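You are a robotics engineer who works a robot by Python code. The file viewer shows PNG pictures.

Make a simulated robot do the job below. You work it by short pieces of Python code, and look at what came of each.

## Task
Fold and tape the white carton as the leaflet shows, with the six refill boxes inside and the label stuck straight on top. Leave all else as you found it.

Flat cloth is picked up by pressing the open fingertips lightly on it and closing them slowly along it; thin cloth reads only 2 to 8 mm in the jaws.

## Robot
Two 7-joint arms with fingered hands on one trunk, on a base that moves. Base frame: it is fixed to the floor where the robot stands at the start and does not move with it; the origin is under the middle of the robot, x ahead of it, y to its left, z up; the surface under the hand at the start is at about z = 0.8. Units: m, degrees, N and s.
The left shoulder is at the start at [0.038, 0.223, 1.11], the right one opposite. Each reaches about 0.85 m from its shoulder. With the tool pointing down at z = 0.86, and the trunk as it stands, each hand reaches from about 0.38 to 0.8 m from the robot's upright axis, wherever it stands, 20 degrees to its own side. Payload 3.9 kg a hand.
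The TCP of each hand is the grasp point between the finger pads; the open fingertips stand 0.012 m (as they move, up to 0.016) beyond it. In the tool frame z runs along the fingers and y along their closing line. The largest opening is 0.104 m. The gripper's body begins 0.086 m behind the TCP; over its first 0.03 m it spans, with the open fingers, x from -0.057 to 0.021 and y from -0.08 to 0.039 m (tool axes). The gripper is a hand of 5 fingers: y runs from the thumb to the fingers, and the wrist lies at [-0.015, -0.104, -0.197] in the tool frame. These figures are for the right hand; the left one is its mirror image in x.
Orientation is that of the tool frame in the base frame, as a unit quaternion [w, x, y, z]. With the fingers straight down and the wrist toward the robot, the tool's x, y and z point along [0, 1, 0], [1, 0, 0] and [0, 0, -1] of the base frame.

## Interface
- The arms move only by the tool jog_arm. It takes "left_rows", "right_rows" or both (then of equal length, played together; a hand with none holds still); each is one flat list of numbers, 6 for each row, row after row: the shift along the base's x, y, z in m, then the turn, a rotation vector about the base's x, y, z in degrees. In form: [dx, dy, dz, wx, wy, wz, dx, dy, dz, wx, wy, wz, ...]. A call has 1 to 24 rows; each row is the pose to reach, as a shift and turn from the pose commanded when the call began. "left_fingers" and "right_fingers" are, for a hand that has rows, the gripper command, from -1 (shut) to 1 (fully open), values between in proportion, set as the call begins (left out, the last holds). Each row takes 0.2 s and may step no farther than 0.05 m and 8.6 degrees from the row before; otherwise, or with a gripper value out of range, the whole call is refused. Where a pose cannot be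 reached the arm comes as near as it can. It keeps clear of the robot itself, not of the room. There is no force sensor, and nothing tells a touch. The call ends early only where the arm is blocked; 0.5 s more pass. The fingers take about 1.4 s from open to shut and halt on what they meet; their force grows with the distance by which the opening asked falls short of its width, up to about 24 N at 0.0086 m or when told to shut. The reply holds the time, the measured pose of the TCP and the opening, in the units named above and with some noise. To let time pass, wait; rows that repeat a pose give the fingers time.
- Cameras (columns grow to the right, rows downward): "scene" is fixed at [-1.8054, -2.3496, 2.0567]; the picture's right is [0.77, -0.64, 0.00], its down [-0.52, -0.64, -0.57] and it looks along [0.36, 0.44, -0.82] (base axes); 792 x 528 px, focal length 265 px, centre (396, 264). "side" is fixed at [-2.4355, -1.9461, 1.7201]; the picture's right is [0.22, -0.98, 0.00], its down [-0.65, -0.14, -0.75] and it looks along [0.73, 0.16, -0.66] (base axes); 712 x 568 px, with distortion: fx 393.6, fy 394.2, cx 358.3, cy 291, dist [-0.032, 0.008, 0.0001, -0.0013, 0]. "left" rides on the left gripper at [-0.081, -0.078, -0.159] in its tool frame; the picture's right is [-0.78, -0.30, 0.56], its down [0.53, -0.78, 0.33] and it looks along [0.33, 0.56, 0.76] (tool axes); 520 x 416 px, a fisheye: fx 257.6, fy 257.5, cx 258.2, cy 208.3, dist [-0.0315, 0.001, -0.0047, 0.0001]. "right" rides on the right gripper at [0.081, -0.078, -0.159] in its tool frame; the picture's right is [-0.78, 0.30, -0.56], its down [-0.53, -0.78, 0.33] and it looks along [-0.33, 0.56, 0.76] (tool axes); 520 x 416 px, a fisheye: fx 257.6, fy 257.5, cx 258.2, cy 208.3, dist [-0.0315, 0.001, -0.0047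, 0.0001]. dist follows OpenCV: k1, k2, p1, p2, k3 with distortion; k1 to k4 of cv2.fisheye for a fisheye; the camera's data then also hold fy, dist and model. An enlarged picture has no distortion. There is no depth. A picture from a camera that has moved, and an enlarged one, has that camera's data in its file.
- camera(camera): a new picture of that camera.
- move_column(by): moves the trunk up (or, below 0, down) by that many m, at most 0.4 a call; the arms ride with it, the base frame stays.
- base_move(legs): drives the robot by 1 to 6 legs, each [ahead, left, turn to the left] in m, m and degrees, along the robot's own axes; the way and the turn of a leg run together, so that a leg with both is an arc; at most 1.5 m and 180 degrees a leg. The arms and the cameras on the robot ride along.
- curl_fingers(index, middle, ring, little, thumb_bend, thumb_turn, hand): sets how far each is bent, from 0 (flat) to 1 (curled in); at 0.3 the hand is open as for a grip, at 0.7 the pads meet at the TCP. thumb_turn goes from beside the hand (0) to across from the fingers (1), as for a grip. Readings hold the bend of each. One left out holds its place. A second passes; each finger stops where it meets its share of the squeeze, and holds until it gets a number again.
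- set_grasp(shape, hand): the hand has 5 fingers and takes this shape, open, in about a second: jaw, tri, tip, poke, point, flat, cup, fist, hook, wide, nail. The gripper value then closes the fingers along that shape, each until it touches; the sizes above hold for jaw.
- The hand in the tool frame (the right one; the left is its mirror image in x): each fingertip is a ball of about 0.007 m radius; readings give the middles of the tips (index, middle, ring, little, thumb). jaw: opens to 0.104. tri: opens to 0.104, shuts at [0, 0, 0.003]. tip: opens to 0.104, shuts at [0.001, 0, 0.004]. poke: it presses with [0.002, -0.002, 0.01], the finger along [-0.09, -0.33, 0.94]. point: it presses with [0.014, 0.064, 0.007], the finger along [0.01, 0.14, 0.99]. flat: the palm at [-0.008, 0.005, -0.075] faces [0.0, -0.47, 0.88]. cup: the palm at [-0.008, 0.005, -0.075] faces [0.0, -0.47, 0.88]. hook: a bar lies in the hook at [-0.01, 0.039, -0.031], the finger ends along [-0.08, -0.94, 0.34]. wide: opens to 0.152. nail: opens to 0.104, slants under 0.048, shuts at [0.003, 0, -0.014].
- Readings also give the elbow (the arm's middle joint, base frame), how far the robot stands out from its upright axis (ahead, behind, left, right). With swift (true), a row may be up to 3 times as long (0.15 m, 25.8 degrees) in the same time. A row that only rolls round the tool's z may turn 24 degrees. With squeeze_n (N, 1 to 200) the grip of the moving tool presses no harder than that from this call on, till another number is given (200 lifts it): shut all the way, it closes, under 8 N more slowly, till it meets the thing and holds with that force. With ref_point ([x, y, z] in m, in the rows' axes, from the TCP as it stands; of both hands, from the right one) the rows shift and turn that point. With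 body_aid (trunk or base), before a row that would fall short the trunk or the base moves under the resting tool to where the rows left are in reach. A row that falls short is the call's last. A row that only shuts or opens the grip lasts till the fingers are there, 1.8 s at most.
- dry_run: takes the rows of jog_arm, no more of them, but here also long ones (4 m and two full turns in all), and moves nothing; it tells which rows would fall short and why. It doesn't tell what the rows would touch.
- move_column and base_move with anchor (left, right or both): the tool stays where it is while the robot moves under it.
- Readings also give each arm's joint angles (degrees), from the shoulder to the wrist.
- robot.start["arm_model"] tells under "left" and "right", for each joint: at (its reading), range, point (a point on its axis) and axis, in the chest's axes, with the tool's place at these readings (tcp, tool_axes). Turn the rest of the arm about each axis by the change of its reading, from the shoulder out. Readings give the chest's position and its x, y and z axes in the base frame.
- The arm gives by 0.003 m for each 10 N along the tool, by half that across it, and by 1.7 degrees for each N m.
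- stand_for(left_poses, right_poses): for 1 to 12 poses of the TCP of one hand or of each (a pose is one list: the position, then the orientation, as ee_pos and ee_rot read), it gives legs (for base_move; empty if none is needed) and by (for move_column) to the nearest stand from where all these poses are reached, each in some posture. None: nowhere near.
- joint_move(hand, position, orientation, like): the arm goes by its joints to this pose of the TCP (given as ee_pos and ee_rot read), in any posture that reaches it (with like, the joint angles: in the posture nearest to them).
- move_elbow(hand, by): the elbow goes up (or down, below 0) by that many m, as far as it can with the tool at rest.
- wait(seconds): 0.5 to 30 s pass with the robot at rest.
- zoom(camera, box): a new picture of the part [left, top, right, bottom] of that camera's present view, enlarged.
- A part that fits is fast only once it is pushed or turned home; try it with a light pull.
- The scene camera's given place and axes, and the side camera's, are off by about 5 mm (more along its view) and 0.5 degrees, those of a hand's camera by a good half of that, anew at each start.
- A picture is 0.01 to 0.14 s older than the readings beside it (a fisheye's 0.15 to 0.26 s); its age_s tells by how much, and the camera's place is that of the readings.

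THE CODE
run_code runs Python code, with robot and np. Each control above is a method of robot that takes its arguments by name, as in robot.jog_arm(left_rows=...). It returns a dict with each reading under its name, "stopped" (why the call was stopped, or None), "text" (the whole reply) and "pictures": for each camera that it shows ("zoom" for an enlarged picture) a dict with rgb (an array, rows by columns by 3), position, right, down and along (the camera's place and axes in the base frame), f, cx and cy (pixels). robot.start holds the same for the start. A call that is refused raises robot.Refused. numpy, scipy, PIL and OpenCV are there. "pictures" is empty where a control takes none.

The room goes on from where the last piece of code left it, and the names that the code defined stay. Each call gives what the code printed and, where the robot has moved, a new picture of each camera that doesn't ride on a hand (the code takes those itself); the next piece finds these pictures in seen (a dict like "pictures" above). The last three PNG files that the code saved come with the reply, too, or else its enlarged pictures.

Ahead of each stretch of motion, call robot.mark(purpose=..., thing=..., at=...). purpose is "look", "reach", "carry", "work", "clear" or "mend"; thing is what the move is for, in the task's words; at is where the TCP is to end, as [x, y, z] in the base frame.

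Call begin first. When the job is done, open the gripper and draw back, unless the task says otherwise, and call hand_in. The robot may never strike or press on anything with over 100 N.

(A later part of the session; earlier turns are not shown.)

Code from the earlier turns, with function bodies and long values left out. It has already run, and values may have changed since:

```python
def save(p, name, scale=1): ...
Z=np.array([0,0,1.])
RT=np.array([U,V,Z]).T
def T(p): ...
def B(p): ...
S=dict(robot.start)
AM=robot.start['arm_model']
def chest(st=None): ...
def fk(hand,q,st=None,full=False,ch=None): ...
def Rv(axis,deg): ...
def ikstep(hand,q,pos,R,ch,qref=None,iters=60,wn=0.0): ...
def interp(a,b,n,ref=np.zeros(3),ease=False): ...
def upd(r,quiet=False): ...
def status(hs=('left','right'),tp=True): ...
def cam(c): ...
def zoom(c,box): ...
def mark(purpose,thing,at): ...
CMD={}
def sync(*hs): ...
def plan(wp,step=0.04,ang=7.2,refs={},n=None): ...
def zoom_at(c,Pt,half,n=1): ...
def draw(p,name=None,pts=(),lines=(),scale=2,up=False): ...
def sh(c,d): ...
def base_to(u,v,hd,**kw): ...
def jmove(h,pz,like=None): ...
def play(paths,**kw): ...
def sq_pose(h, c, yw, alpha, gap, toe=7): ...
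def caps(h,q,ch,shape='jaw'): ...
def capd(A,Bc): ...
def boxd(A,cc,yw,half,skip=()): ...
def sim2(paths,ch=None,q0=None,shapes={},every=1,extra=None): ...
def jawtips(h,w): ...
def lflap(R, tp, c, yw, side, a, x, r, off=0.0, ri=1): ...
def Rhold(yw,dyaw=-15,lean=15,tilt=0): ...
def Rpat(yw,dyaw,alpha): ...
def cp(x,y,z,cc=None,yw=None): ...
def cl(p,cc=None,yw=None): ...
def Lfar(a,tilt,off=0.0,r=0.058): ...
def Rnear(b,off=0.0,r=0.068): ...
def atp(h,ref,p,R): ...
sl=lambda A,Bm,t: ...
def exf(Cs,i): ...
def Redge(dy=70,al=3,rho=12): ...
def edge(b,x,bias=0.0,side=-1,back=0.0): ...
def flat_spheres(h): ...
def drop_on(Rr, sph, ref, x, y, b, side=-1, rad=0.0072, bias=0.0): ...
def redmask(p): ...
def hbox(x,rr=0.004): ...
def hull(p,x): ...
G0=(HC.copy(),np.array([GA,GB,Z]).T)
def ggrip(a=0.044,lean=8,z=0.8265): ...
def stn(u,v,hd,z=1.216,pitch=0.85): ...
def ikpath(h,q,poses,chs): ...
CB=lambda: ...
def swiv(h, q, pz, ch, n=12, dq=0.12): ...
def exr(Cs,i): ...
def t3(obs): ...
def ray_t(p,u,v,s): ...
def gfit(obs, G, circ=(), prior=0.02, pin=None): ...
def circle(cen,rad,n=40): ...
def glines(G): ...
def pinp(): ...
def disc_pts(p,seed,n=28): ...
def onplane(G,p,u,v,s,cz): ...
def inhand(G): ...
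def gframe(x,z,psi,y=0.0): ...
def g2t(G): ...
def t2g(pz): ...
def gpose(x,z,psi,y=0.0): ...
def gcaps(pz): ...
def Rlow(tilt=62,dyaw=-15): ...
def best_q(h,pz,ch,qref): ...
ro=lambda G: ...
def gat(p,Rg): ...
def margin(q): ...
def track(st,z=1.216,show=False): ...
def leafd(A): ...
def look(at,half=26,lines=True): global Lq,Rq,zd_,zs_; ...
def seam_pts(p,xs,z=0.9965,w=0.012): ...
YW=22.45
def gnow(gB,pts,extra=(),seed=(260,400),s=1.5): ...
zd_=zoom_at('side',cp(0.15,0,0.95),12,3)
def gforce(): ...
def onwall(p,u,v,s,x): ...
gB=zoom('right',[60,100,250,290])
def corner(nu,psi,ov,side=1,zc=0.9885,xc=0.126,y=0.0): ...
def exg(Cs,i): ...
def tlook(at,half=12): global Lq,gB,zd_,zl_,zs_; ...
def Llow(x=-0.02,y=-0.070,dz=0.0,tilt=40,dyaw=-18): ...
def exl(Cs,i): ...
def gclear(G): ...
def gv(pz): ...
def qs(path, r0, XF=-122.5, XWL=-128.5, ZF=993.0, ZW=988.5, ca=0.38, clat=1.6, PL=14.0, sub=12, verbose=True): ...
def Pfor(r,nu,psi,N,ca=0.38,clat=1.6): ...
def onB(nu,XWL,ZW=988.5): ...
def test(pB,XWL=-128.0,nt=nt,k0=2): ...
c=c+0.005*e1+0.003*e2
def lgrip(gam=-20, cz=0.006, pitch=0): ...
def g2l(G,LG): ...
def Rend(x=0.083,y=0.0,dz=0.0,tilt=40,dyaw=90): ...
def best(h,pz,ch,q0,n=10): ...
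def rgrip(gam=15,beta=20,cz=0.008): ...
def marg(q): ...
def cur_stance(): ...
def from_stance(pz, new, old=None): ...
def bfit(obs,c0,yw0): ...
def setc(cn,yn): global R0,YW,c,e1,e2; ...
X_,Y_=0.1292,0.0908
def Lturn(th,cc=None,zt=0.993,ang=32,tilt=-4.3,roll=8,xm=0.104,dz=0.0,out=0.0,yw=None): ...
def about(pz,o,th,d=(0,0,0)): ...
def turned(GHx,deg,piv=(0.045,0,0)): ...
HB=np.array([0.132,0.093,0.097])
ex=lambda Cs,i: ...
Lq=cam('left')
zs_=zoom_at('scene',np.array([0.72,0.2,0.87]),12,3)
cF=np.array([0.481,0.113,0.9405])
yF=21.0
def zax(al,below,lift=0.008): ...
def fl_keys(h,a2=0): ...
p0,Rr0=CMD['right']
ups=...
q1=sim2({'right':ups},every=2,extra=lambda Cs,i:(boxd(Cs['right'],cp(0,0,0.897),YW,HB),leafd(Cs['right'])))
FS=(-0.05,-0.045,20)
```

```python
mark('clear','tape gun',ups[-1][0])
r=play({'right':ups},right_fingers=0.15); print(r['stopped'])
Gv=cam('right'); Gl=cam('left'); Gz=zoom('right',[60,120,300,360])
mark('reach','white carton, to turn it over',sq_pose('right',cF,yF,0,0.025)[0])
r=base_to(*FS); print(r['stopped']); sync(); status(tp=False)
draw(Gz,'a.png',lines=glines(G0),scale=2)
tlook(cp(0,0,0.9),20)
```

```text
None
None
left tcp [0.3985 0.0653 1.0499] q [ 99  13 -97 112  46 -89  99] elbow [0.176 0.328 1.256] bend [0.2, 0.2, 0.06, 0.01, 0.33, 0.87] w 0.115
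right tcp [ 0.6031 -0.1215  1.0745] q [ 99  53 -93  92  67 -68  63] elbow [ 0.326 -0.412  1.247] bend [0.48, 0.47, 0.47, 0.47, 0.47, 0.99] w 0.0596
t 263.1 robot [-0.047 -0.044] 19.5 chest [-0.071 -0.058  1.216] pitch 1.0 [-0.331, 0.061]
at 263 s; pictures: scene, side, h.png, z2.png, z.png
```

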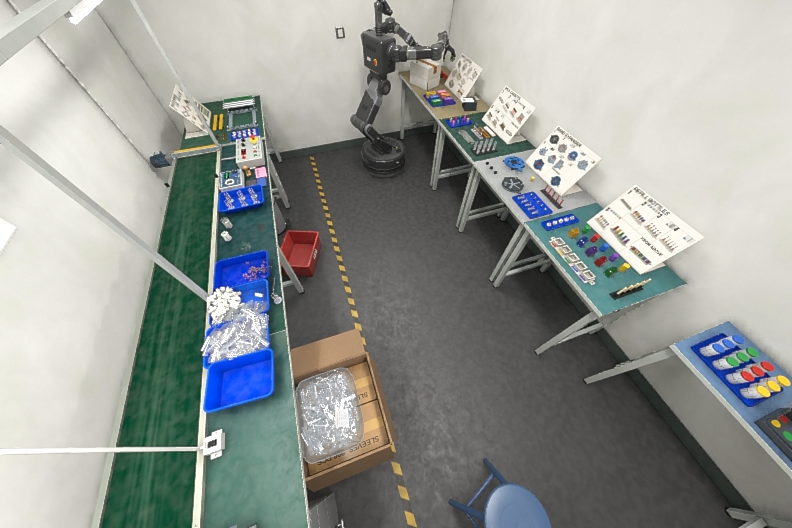

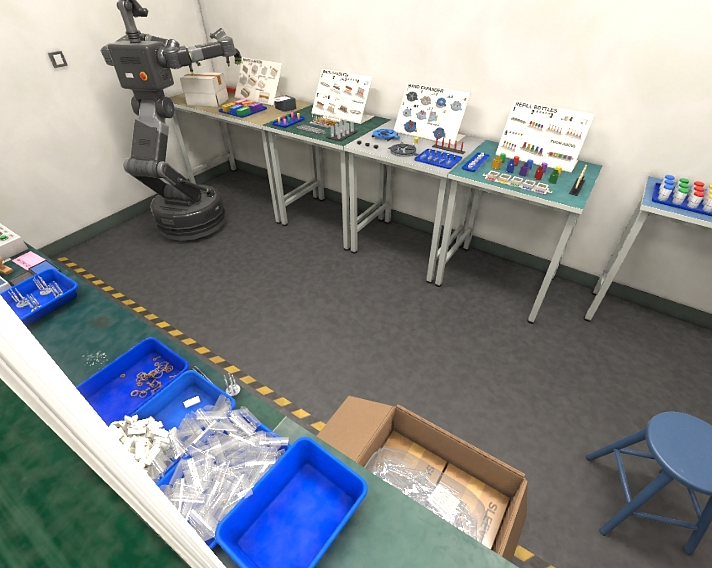

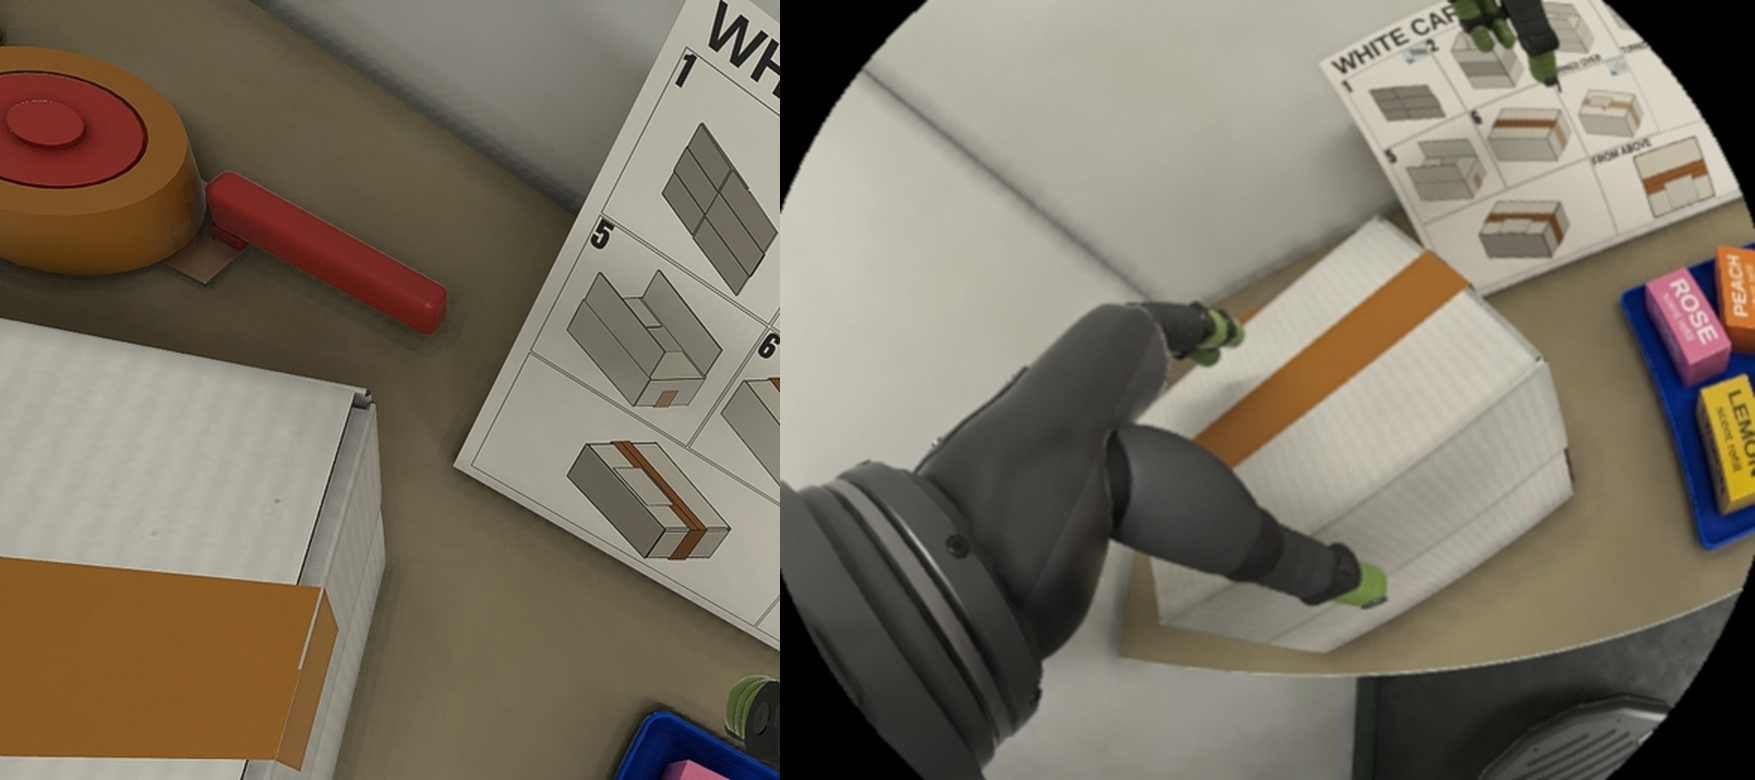

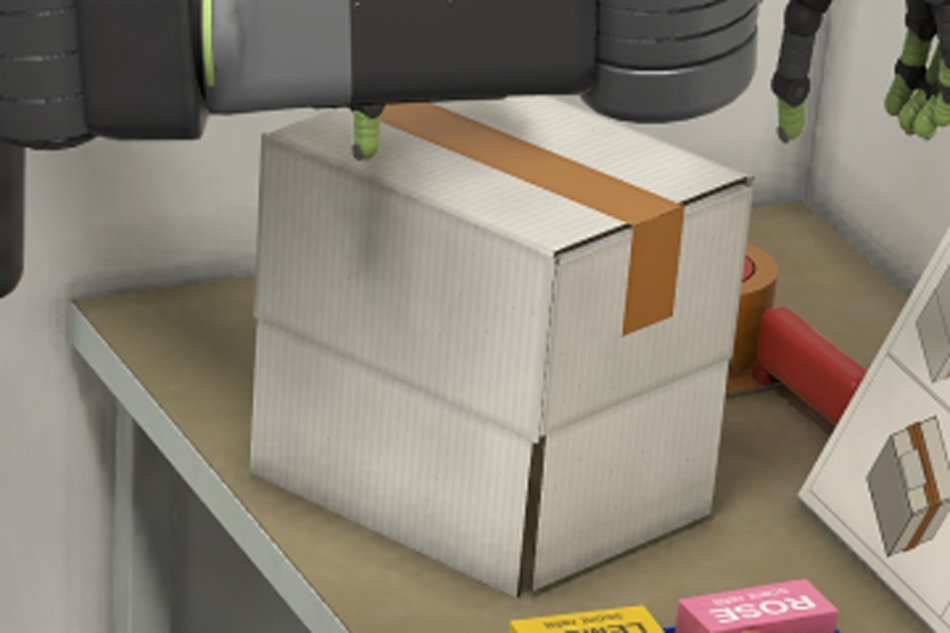

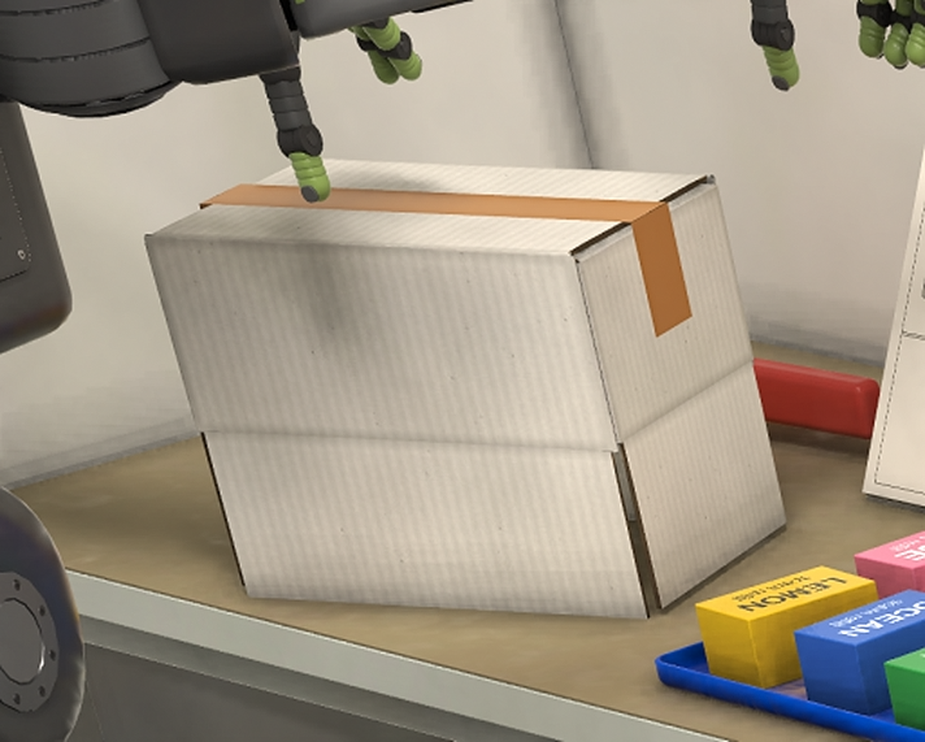

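```python
cn,yn=bfit([(gB,362,399,1.5,(X_,Y_,0.989)),(Lq,760,359,1.875,(X_,-Y_,0.989)),(zd_,576,257,1.3,(X_,-Y_,0.989)),(zd_,710,180,1.3,(X_,Y_,0.989)),(zd_,146,236,1.3,(-X_+0.003,-Y_,0.993)),(zs_,556,257,1.2,(X_,-Y_,0.989)),(zs_,262,135,1.2,(-X_+0.003,-Y_,0.993)),(zs_,250,471,1.2,(-X_+0.003,-Y_-0.002,0.80))],c,YW)
setc(cn,yn); cF=c.copy(); cF[2]=0.9405; yF=YW
A0=-8
preS={h:sq_pose(h,cF,yF,A0,0.03) for h in ('left','right')}
def SQ(h,z_,al,g=-0.013,d=(0,0)): return sq_pose(h,np.array([cF[0]+d[0],cF[1]+d[1],z_]),yF,al,g)
wp={'left':[(cp(-0.10,-0.075,1.05),sl(CMD['left'][1],SQ('left',1.0,40)[1],0.55)),SQ('left',1.0,35,0.045),preS['left']],'right':[SQ('right',1.03,55,0.06),SQ('right',0.975,20,0.045),preS['right']]}
pp=plan(wp); print(len(pp['left']))
ex2=lambda Cs,i:(boxd(Cs['left'],cp(0,0,0.897),YW,HB),boxd(Cs['right'],cp(0,0,0.897),YW,HB))
q1=sim2(pp,every=2,shapes={'left':'flat','right':'flat'},extra=ex2)
```

```text
res [3.4 2.3 1.6 1.1 3.1 1.7 2.1 1.1] c [0.4811 0.1067] yaw 24.16
22
0 l [ 98  15 -96 113  46 -88 100] e0.000 el[0.17 0.34 1.25] r [ 99  52 -92  90  69 -68  63] e0.000 el[ 0.33 -0.41  1.25]  | 0.175 cam-cam ((0.074, 'fing'), (0.174, 'fing'))
2 l [ 95  25 -93 117  47 -84 107] e0.000 el[0.14 0.38 1.24] r [ 99  51 -90  87  77 -71  69] e0.000 el[ 0.33 -0.41  1.25]  | 0.210 cam-cam ((0.065, 'fing'), (0.166, 'fing'))
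4 l [ 91  35 -89 121  47 -79 113] e0.000 el[0.1  0.42 1.22] r [ 98  51 -87  85  85 -72  76] e0.000 el[ 0.33 -0.41  1.24]  | 0.262 cam-cam ((0.053, 'fing'), (0.153, 'fing'))
6 l [ 86  43 -85 124  47 -72 120] e0.000 el[0.06 0.45 1.2 ] r [ 96  52 -85  84  92 -71  83] e0.000 el[ 0.33 -0.41  1.23]  | 0.316 cam-wrist ((0.039, 'fing'), (0.134, 'fing'))
8 l [ 81  49 -82 125  46 -65 128] e0.000 el[0.03 0.46 1.18] r [ 93  54 -82  86  99 -68  91] e0.000 el[ 0.32 -0.42  1.22]  | 0.326 upper-upper ((0.031, 'fing'), (0.11, 'fing'))
10 l [ 76  53 -79 125  46 -58 137] e0.000 el[-0.    0.47  1.17] r [ 89  58 -80  92 104 -60 101] e0.000 el[ 0.31 -0.44  1.21]  | 0.326 upper-upper ((0.029, 'fing'), (0.078, 'fing'))
12 l [ 70  57 -76 126  43 -51 147] e0.000 el[-0.02  0.48  1.15] r [ 84  66 -82 109  94 -43 113] e0.000 el[ 0.28 -0.48  1.2 ]  | 0.326 upper-upper ((0.03, 'fing'), (0.049, 'fing'))
14 l [ 61  59 -72 128  29 -44 163] e0.000 el[-0.05  0.48  1.13] r [ 75  70 -85 115  72 -23 120] e0.000 el[ 0.26 -0.5   1.18]  | 0.323 fing-fing ((0.028, 'fing'), (0.034, 'fing'))
16 l [ 37  55 -61 126  -6 -37 172] e0.000 el[-0.08  0.45  1.06] r [ 47  69 -68 116  28 -10 144] e0.000 el[ 0.24 -0.5   1.13]  | 0.315 fing-fing ((0.022, 'fing'), (0.028, 'fing'))
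18 l [ 14  44 -45 118 -35 -25 172] e0.000 el[-0.12  0.39  0.98] r [ 15  56 -38 110   3  -1 144] e0.000 el[ 0.19 -0.48  1.03]  | 0.304 fing-fing ((0.018, 'fing'), (0.022, 'fing'))
20 l [ -5  20 -20 107 -67   4 171] e0.000 el[-0.15  0.26  0.9 ] r [  4  41 -26  99  -8  15 133] e0.000 el[ 0.14 -0.44  0.96]  | 0.291 fing-fing ((0.013, 'fing'), (0.014, 'fing'))
21 l [ -7  13 -14 105 -69  11 166] e0.000 el[-0.15  0.22  0.9 ] r [  4  38 -25  97  -9  19 130] e0.000 el[ 0.14 -0.43  0.95]  | 0.288 fing-fing ((0.012, 'fing'), (0.013, 'fing'))
at 263 s; pictures: none, as the robot has not moved
```

```python
ch=chest()
def jsim(h,qa,qb,shape='flat',n=12,show=True,hb=None,cc=None):
    out=[]
    for t in np.linspace(0,1,n+1):
        q=np.array(qa)*(1-t)+np.array(qb)*t; Cs=caps(h,q,ch,shape); d=boxd(Cs,cp(0,0,0.897) if cc is None else cc,YW,HB if hb is None else hb); p=T(fk(h,q,ch=ch)[0])
        out.append((d,Cs['elbow'][0][1],min(min(a[0][2],a[1][2])-a[2] for k,a in Cs.items() if a[0][0]>0.28)))
        if show: print('  %.2f'%t,cl(p).round(3),d,'el',Cs['elbow'][0].round(2),'leaf %.3f'%leafd(Cs))
    return out
QT={}
for h,q0 in (('left',np.array([-5,-2,-1,109,69,-32,25.])),('right',np.array([-3,0,11,106,79,-45,18.]))):
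    pz=SQ(h,0.945,0,0.045); q,e=ikpath(h,q0,[pz]*3,[ch]*3); QT[h]=(pz,q); print(h,np.round(q),e); jsim(h,S[h+'_joint angles'],q)
```

```text
left [ -9.  -1.   1. 113.  66. -32.  26.] 3.851497366665921e-11
  0.00 [ 0.004 -0.095  1.05 ] (0.075, 'fing') el [0.17 0.33 1.26] leaf 0.315
  0.08 [ 0.05  -0.14   1.032] (0.045, 'fing') el [0.18 0.32 1.21] leaf 0.303
  0.17 [ 0.089 -0.181  1.031] (0.033, 'fing') el [0.18 0.31 1.16] leaf 0.311
  0.25 [ 0.118 -0.213  1.043] (0.046, 'fing') el [0.17 0.3  1.12] leaf 0.325
  0.33 [ 0.138 -0.232  1.063] (0.074, 'fing') el [0.16 0.29 1.07] leaf 0.340
  0.42 [ 0.146 -0.235  1.086] (0.096, 'fing') el [0.13 0.28 1.03] leaf 0.350
  0.50 [ 0.143 -0.224  1.106] (0.106, 'fing') el [0.11 0.26 0.99] leaf 0.352
  0.58 [ 0.128 -0.2    1.117] (0.104, 'palm') el [0.08 0.25 0.96] leaf 0.345
  0.67 [ 0.1   -0.168  1.115] (0.085, 'palm') el [0.04 0.23 0.93] leaf 0.330
  0.75 [ 0.06  -0.134  1.097] (0.054, 'palm') el [-0.    0.21  0.91] leaf 0.312
  0.83 [ 0.008 -0.104  1.063] (0.012, 'palm') el [-0.05  0.19  0.89] leaf 0.308
  0.92 [-0.055 -0.085  1.014] (-0.037, 'palm') el [-0.09  0.17  0.89] leaf 0.331
  1.00 [-0.128 -0.083  0.955] (0.027, 'fing') el [-0.14  0.15  0.89] leaf 0.381
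right [  0.   6.  14. 103.  84. -50.  18.] 6.044987549922688e-12
  0.00 [0.257 0.015 1.075] (0.174, 'fing') el [ 0.32 -0.42  1.25] leaf 0.118
  0.08 [0.189 0.014 1.058] (0.1, 'fing') el [ 0.34 -0.4   1.22] leaf 0.131
  0.17 [0.126 0.007 1.046] (0.047, 'fing') el [ 0.34 -0.38  1.19] leaf 0.151
  0.25 [ 0.07  -0.006  1.04 ] (0.035, 'fing') el [ 0.34 -0.36  1.15] leaf 0.181
  0.33 [ 0.024 -0.02   1.04 ] (0.033, 'fing') el [ 0.34 -0.34  1.11] leaf 0.218
  0.42 [-0.009 -0.033  1.044] (0.036, 'fing') el [ 0.33 -0.33  1.07] leaf 0.251
  0.50 [-0.029 -0.042  1.051] (0.041, 'fing') el [ 0.31 -0.32  1.03] leaf 0.273
  0.58 [-0.034 -0.048  1.056] (0.045, 'fing') el [ 0.28 -0.31  1.  ] leaf 0.277
  0.67 [-0.025 -0.05   1.055] (0.038, 'palm') el [ 0.25 -0.3   0.97] leaf 0.269
  0.75 [-0.002 -0.05   1.047] (0.018, 'wrist') el [ 0.21 -0.29  0.94] leaf 0.246
  0.83 [ 0.033 -0.053  1.028] (-0.011, 'palm') el [ 0.17 -0.29  0.91] leaf 0.213
  0.92 [ 0.078 -0.062  0.997] (-0.031, 'fing') el [ 0.12 -0.29  0.9 ] leaf 0.185
  1.00 [ 0.129 -0.083  0.955] (0.028, 'fing') el [ 0.07 -0.28  0.89] leaf 0.162
at 263 s; pictures: none, as the robot has not moved
```

```python
for h,q0 in (('left',np.array([12,-10,3,122,25,-81,71.])),('right',np.array([14,-1,7,121,38,-81,76.]))):
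    res=[]
    for al in (15,30,45,60):
        for z_ in (0.97,1.01,1.05):
            for g in (0.04,0.08,0.12):
                pz=SQ(h,z_,al,g); q,e=ikpath(h,q0,[pz]*3,[ch]*3)
                if e>1e-3: continue
                for qq in swiv(h,q,pz,ch,n=2,dq=0.2):
                    if abs(qq[5])>112 or qq[1]<-20 or qq[1]>14: continue
                    o=jsim(h,S[h+'_joint angles'],qq,n=10,show=False)
                    P_=np.array([T(fk(h,np.array(S[h+'_joint angles'])*(1-t)+qq*t,ch=ch)[0]) for t in np.linspace(0,1,9)]); L_=np.linalg.norm(np.diff(P_,axis=0),axis=1).sum()+np.linalg.norm(pz[0]-SQ(h,0.9405,0)[0])
                    if min(x[0][0] for x in o)>0.028 and max(x[1] for x in o)<0.41: res.append((round(L_,3),al,z_,g,min(x[0] for x in o),round(max(x[1] for x in o),2),np.round(qq).astype(int).tolist()))
    print(h); [print('  ',r_) for r_ in sorted(res)[:6]]
```

```text
left
   (np.float64(0.458), 60, 1.01, 0.04, (0.029, 'fing'), np.float64(0.33), [40, 11, -8, 112, 44, -107, 119])
   (np.float64(0.488), 60, 1.05, 0.04, (0.056, 'fing'), np.float64(0.33), [46, 12, -9, 111, 47, -111, 123])
   (np.float64(0.492), 60, 1.01, 0.04, (0.029, 'fing'), np.float64(0.33), [40, 5, -3, 112, 38, -111, 114])
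   (np.float64(0.513), 60, 1.01, 0.08, (0.048, 'fing'), np.float64(0.33), [39, 12, 0, 112, 45, -111, 113])
   (np.float64(0.569), 45, 1.01, 0.08, (0.048, 'fing'), np.float64(0.33), [27, 6, 4, 123, 37, -102, 100])
   (np.float64(0.569), 45, 1.05, 0.04, (0.054, 'fing'), np.float64(0.33), [34, 1, -1, 123, 31, -107, 105])
right
   (np.float64(0.429), 60, 0.97, 0.08, (0.052, 'fing'), np.float64(-0.25), [40, 12, 11, 96, 47, -112, 88])
   (np.float64(0.476), 45, 0.97, 0.08, (0.037, 'fing'), np.float64(-0.26), [28, 11, 15, 107, 50, -100, 80])
   (np.float64(0.498), 45, 1.01, 0.08, (0.063, 'fing'), np.float64(-0.26), [34, 12, 15, 108, 50, -105, 84])
   (np.float64(0.507), 45, 0.97, 0.08, (0.044, 'fing'), np.float64(-0.23), [30, 6, 20, 107, 44, -105, 75])
   (np.float64(0.525), 45, 0.97, 0.12, (0.077, 'fing'), np.float64(-0.25), [31, 10, 23, 102, 48, -105, 72])
   (np.float64(0.525), 45, 1.05, 0.04, (0.054, 'fing'), np.float64(-0.23), [39, 8, 11, 111, 46, -109, 91])
at 263 s; pictures: none, as the robot has not moved
```

```python
MID_={}
for h,pz,q0 in (('left',SQ('left',1.03,52,0.055),np.array([35,4,-2,117,37,-108,110.])),('right',SQ('right',0.99,50,0.08),np.array([33,6,17,105,46,-105,83.]))):
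    q,e=ikpath(h,q0,[pz]*3,[ch]*3); MID_[h]=(pz,q); o=jsim(h,S[h+'_joint angles'],q,show=False); print(h,np.round(q),min(x[0] for x in o),max(x[1] for x in o))
mark('reach','white carton, to turn it over',SQ('right',0.9405,0)[0])
for h in ('left','right'): r=upd(robot.set_grasp(shape='flat',hand=h))
for h in ('left','right'):
    r=jmove(h,MID_[h][0],like=MID_[h][1]); print(r['stopped'])
status(tp=False); tlook(cp(0,0,0.92),22)
```

```text
left [  36.    6.   -1.  119.   37. -109.  109.] (0.052, 'fing') 0.325908747551213
right [  36.    9.   16.  104.   46. -109.   83.] (0.055, 'fing') -0.24231297551182115
None
None
left tcp [0.3839 0.2135 1.1024] q [ 52  46 -39 119  63 -73 139] elbow [-0.002  0.449  1.083] bend [0.01, 0.0, 0.0, 0.0, 0.7, 0.0] w 0.0959
right tcp [ 0.5067 -0.0623  1.0603] q [ 43  57 -32 105  84 -62 104] elbow [ 0.262 -0.457  1.085] bend [0.01, 0.0, 0.01, 0.0, 0.7, 0.0] w 0.0
t 270.9 robot [-0.047 -0.044] 19.5 chest [-0.071 -0.056  1.214] pitch 0.9 [-0.331, 0.061]
at 271 s; pictures: scene, side, h.png, z2.png, z.png
```

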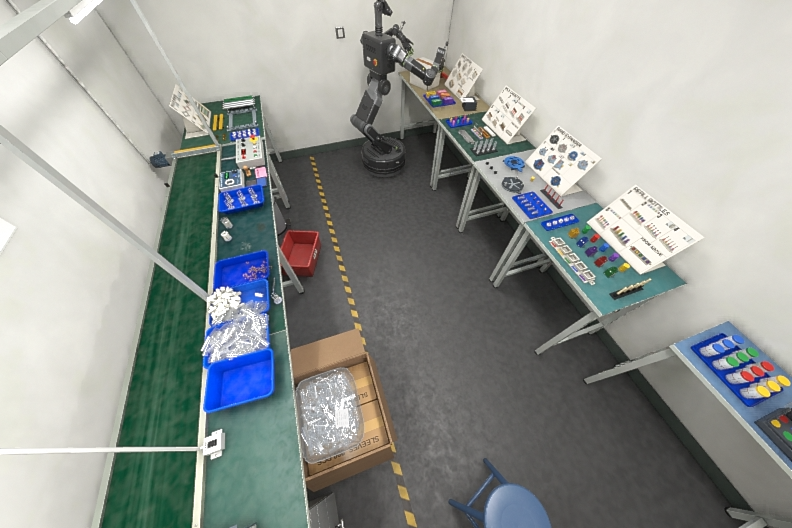

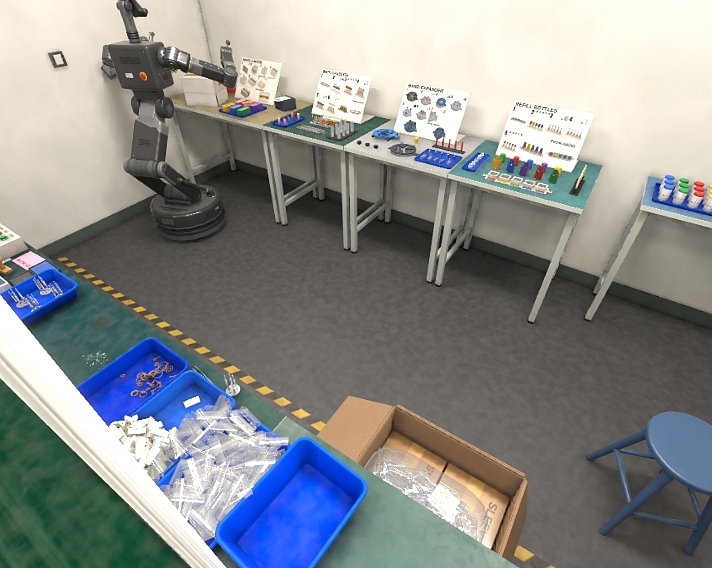

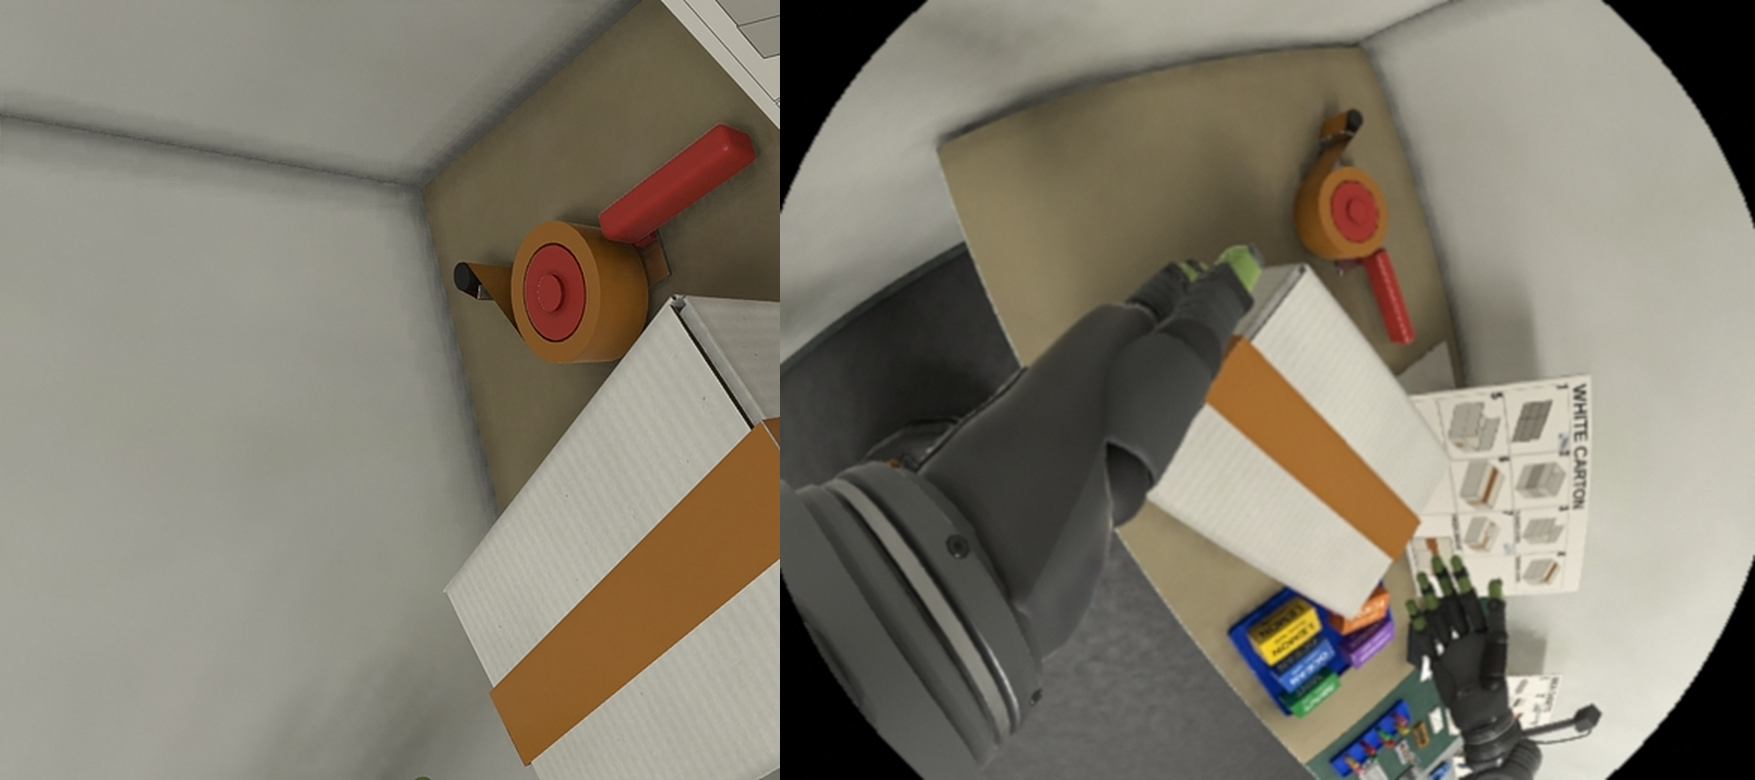

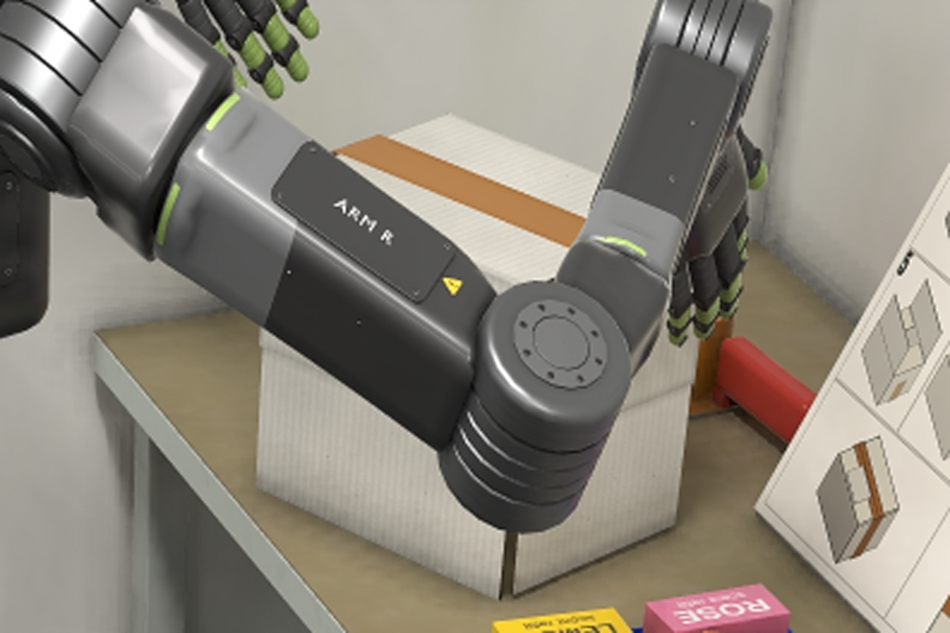

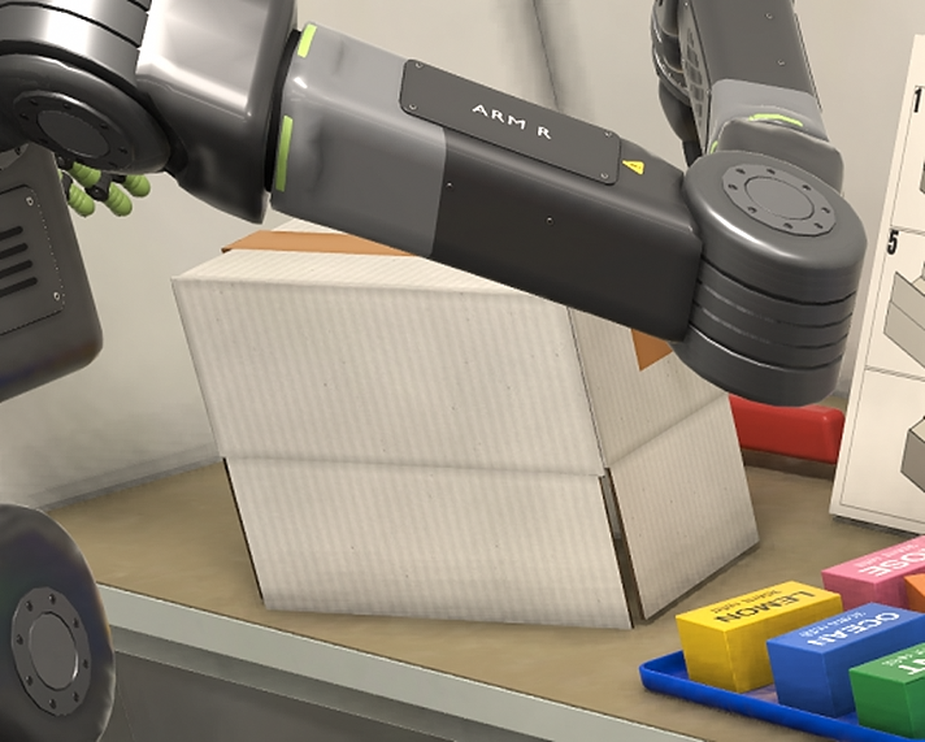

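```python
status()
zs_=zoom_at('scene',[0.48,0.107,0.95],22,4); save(zs_,'z2.png',1.2); zd_=zoom_at('side',[0.48,0.107,0.95],34,3); save(zd_,'z.png',1.3)
```

```text
left tcp [0.3839 0.2135 1.1024] q [ 52  46 -39 119  63 -73 139] elbow [-0.002  0.449  1.083] bend [0.01, 0.0, 0.0, 0.0, 0.7, 0.0] w 0.0959
   tips [[0.4136, 0.2887, 1.0459], [0.4052, 0.285, 1.0237], [0.3838, 0.276, 1.017], [0.3505, 0.2663, 1.0237], [0.4071, 0.2939, 1.0988]]
right tcp [ 0.5067 -0.0623  1.0603] q [ 43  57 -32 105  84 -62 104] elbow [ 0.262 -0.457  1.085] bend [0.01, 0.0, 0.01, 0.0, 0.7, 0.0] w 0.0
   tips [[0.5822, -0.0863, 1.0061], [0.5759, -0.0934, 0.9822], [0.5547, -0.1033, 0.9764], [0.5272, -0.1204, 0.9815], [0.5817, -0.0988, 1.0596]]
t 270.9 robot [-0.047 -0.044] 19.5 chest [-0.071 -0.056  1.214] pitch 0.9 [-0.331, 0.061]
at 271 s; pictures: z2.png, z.png
```

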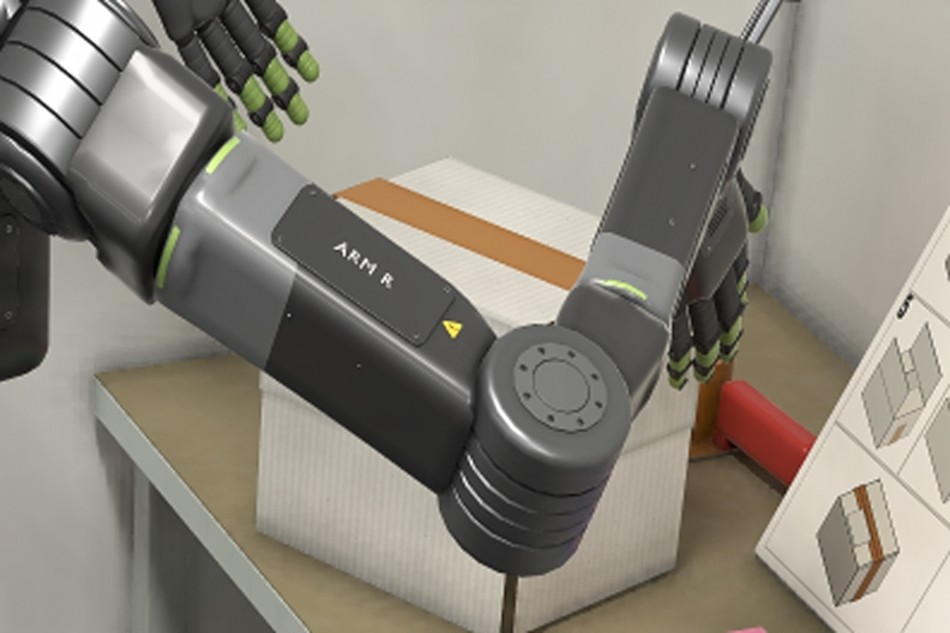

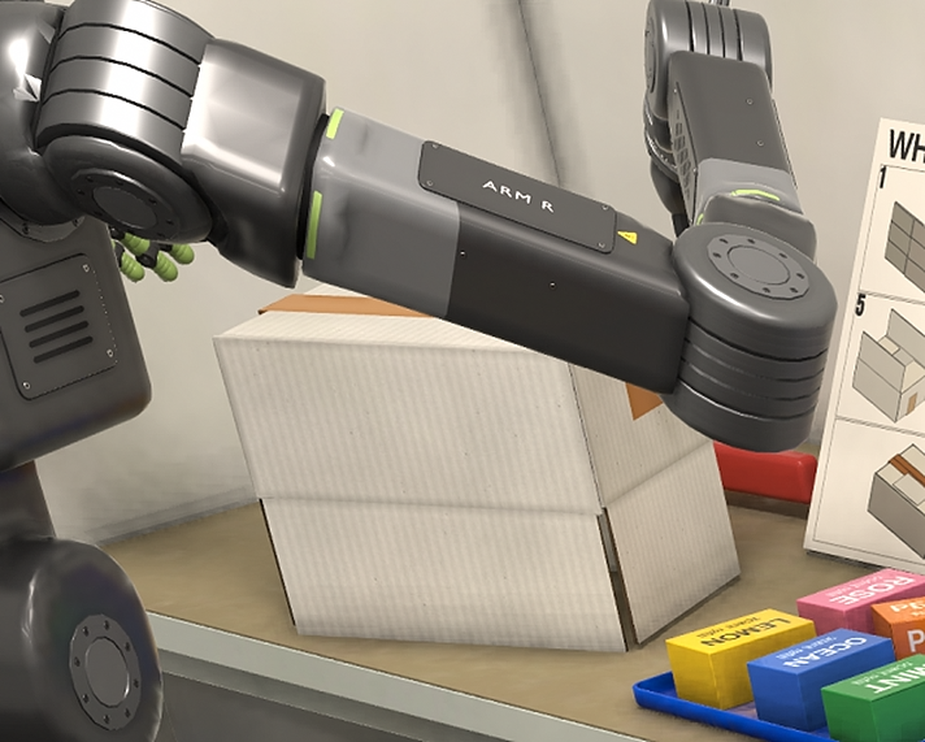

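```python
def boxl(cc,yw,z0,z1,hx=0.132,hy=0.0925):
    L=[]
    for z in (z0,z1): L.append([cp(sx*hx,sy*hy,z,cc,yw) for sx,sy in((-1,-1),(1,-1),(1,1),(-1,1),(-1,-1))])
    for sx,sy in((-1,-1),(1,-1),(1,1),(-1,1)): L.append([cp(sx*hx,sy*hy,z0,cc,yw),cp(sx*hx,sy*hy,z1,cc,yw)])
    return L
draw(zd_,'z.png',lines=boxl(cF,yF,0.80,0.995),scale=1.3); draw(zs_,'z2.png',lines=boxl(cF,yF,0.80,0.995),scale=1.2)
ch=chest()
for h in ('left','right'):
    print(h,AM[h]['range'])
    for q in swiv(h,np.array(S[h+'_joint angles'],float),CMD[h],ch,n=14,dq=0.14):
        print(np.round(q).astype(int),T(fk(h,q,full=True,ch=ch)[2][3]).round(3))
```

```text
left [[-66.0, 170.0], [-23.0, 147.0], [-147.0, 147.0], [2.0, 144.0], [-164.0, 164.0], [-115.0, 115.0], [-172.0, 172.0]]
[ 115   55 -118  119   74  -33  158] [-0.021  0.474  1.289]
[ 111   57 -112  119   73  -36  156] [-0.022  0.477  1.274]
[ 106   57 -106  119   73  -39  155] [-0.023  0.48   1.26 ]
[ 101   58 -101  119   73  -42  154] [-0.023  0.481  1.245]
[ 96  58 -95 119  72 -44 152] [-0.023  0.482  1.232]
[ 92  58 -89 119  72 -47 151] [-0.023  0.483  1.218]
[ 87  58 -83 119  71 -49 150] [-0.022  0.483  1.204]
[ 82  58 -77 119  70 -52 149] [-0.021  0.482  1.19 ]
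[ 78  57 -72 119  70 -54 148] [-0.02   0.48   1.176]
[ 73  56 -66 119  69 -57 146] [-0.019  0.477  1.162]
[ 68  55 -60 119  68 -60 145] [-0.017  0.474  1.147]
[ 64  53 -55 119  67 -63 144] [-0.014  0.469  1.131]
[ 60  51 -49 119  66 -66 142] [-0.011  0.463  1.115]
[ 56  49 -44 119  65 -69 140] [-0.008  0.456  1.098]
[ 52  46 -39 119  63 -73 139] [-0.004  0.447  1.081]
[ 49  43 -34 119  61 -77 137] [0.002 0.436 1.063]
[ 46  40 -29 119  60 -80 134] [0.008 0.423 1.046]
[ 44  36 -25 119  58 -84 132] [0.014 0.408 1.03 ]
[ 42  32 -21 119  55 -88 129] [0.021 0.391 1.014]
[ 40  28 -17 119  53 -92 127] [0.029 0.373 1.001]
[ 39  23 -14 119  50 -96 124] [0.038 0.353 0.989]
[  38   19  -10  119   47 -100  120] [0.047 0.332 0.979]
[  37   15   -7  119   44 -103  117] [0.056 0.311 0.971]
[  37   10   -4  119   41 -106  113] [0.065 0.289 0.965]
[  37    6   -1  119   37 -109  110] [0.074 0.267 0.962]
[  37    2    2  119   33 -112  106] [0.083 0.245 0.961]
[  37   -3    5  119   30 -114  101] [0.092 0.224 0.962]
[  37   -4    6  119   28 -115  100] [0.095 0.216 0.963]
[  37   -4    6  119   28 -115  100] [0.095 0.216 0.963]
right [[-66.0, 170.0], [-23.0, 147.0], [-147.0, 147.0], [2.0, 144.0], [-164.0, 164.0], [-115.0, 115.0], [-172.0, 172.0]]
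[ 105   66 -114  104  111  -30   98] [ 0.277 -0.479  1.242]
[ 100   67 -108  104  109  -32  100] [ 0.276 -0.481  1.232]
[  96   67 -103  104  106  -34  101] [ 0.275 -0.483  1.223]
[ 91  68 -97 104 104 -36 102] [ 0.275 -0.483  1.213]
[ 87  68 -91 104 102 -38 102] [ 0.274 -0.484  1.203]
[ 82  68 -85 104 100 -40 103] [ 0.273 -0.484  1.194]
[ 77  67 -79 104  99 -42 104] [ 0.272 -0.484  1.184]
[ 72  67 -73 104  97 -44 104] [ 0.271 -0.483  1.174]
[ 68  66 -67 104  95 -46 104] [ 0.27  -0.482  1.163]
[ 63  65 -61 104  93 -48 104] [ 0.269 -0.48   1.152]
[ 59  64 -55 104  92 -50 105] [ 0.268 -0.478  1.141]
[ 55  63 -50 104  90 -53 105] [ 0.267 -0.474  1.128]
[ 51  61 -44 104  88 -56 105] [ 0.266 -0.47   1.115]
[ 47  59 -38 104  86 -59 104] [ 0.265 -0.464  1.101]
[ 43  57 -32 105  84 -62 104] [ 0.262 -0.459  1.086]
[ 41  53 -27 104  81 -66 104] [ 0.262 -0.448  1.07 ]
[ 38  50 -22 104  79 -69 103] [ 0.26  -0.437  1.054]
[ 36  47 -18 104  76 -73 102] [ 0.259 -0.424  1.038]
[ 35  43 -13 104  74 -78 101] [ 0.257 -0.408  1.022]
[ 34  39  -9 104  71 -82  99] [ 0.255 -0.391  1.008]
[ 33  34  -5 104  68 -86  98] [ 0.254 -0.372  0.995]
[ 33  30  -1 104  64 -90  96] [ 0.253 -0.352  0.984]
[ 33  26   3 104  61 -94  94] [ 0.251 -0.331  0.975]
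[ 33  22   6 104  58 -98  91] [ 0.25  -0.309  0.968]
[  34   17   10  104   54 -102   89] [ 0.249 -0.286  0.963]
[  35   13   13  104   50 -106   86] [ 0.249 -0.264  0.961]
[  36    9   16  104   46 -109   83] [ 0.248 -0.242  0.961]
[  37    6   19  104   42 -112   79] [ 0.248 -0.22   0.962]
[  38    2   23  104   37 -115   76] [ 0.248 -0.199  0.966]
at 271 s; pictures: z.png, z2.png
```

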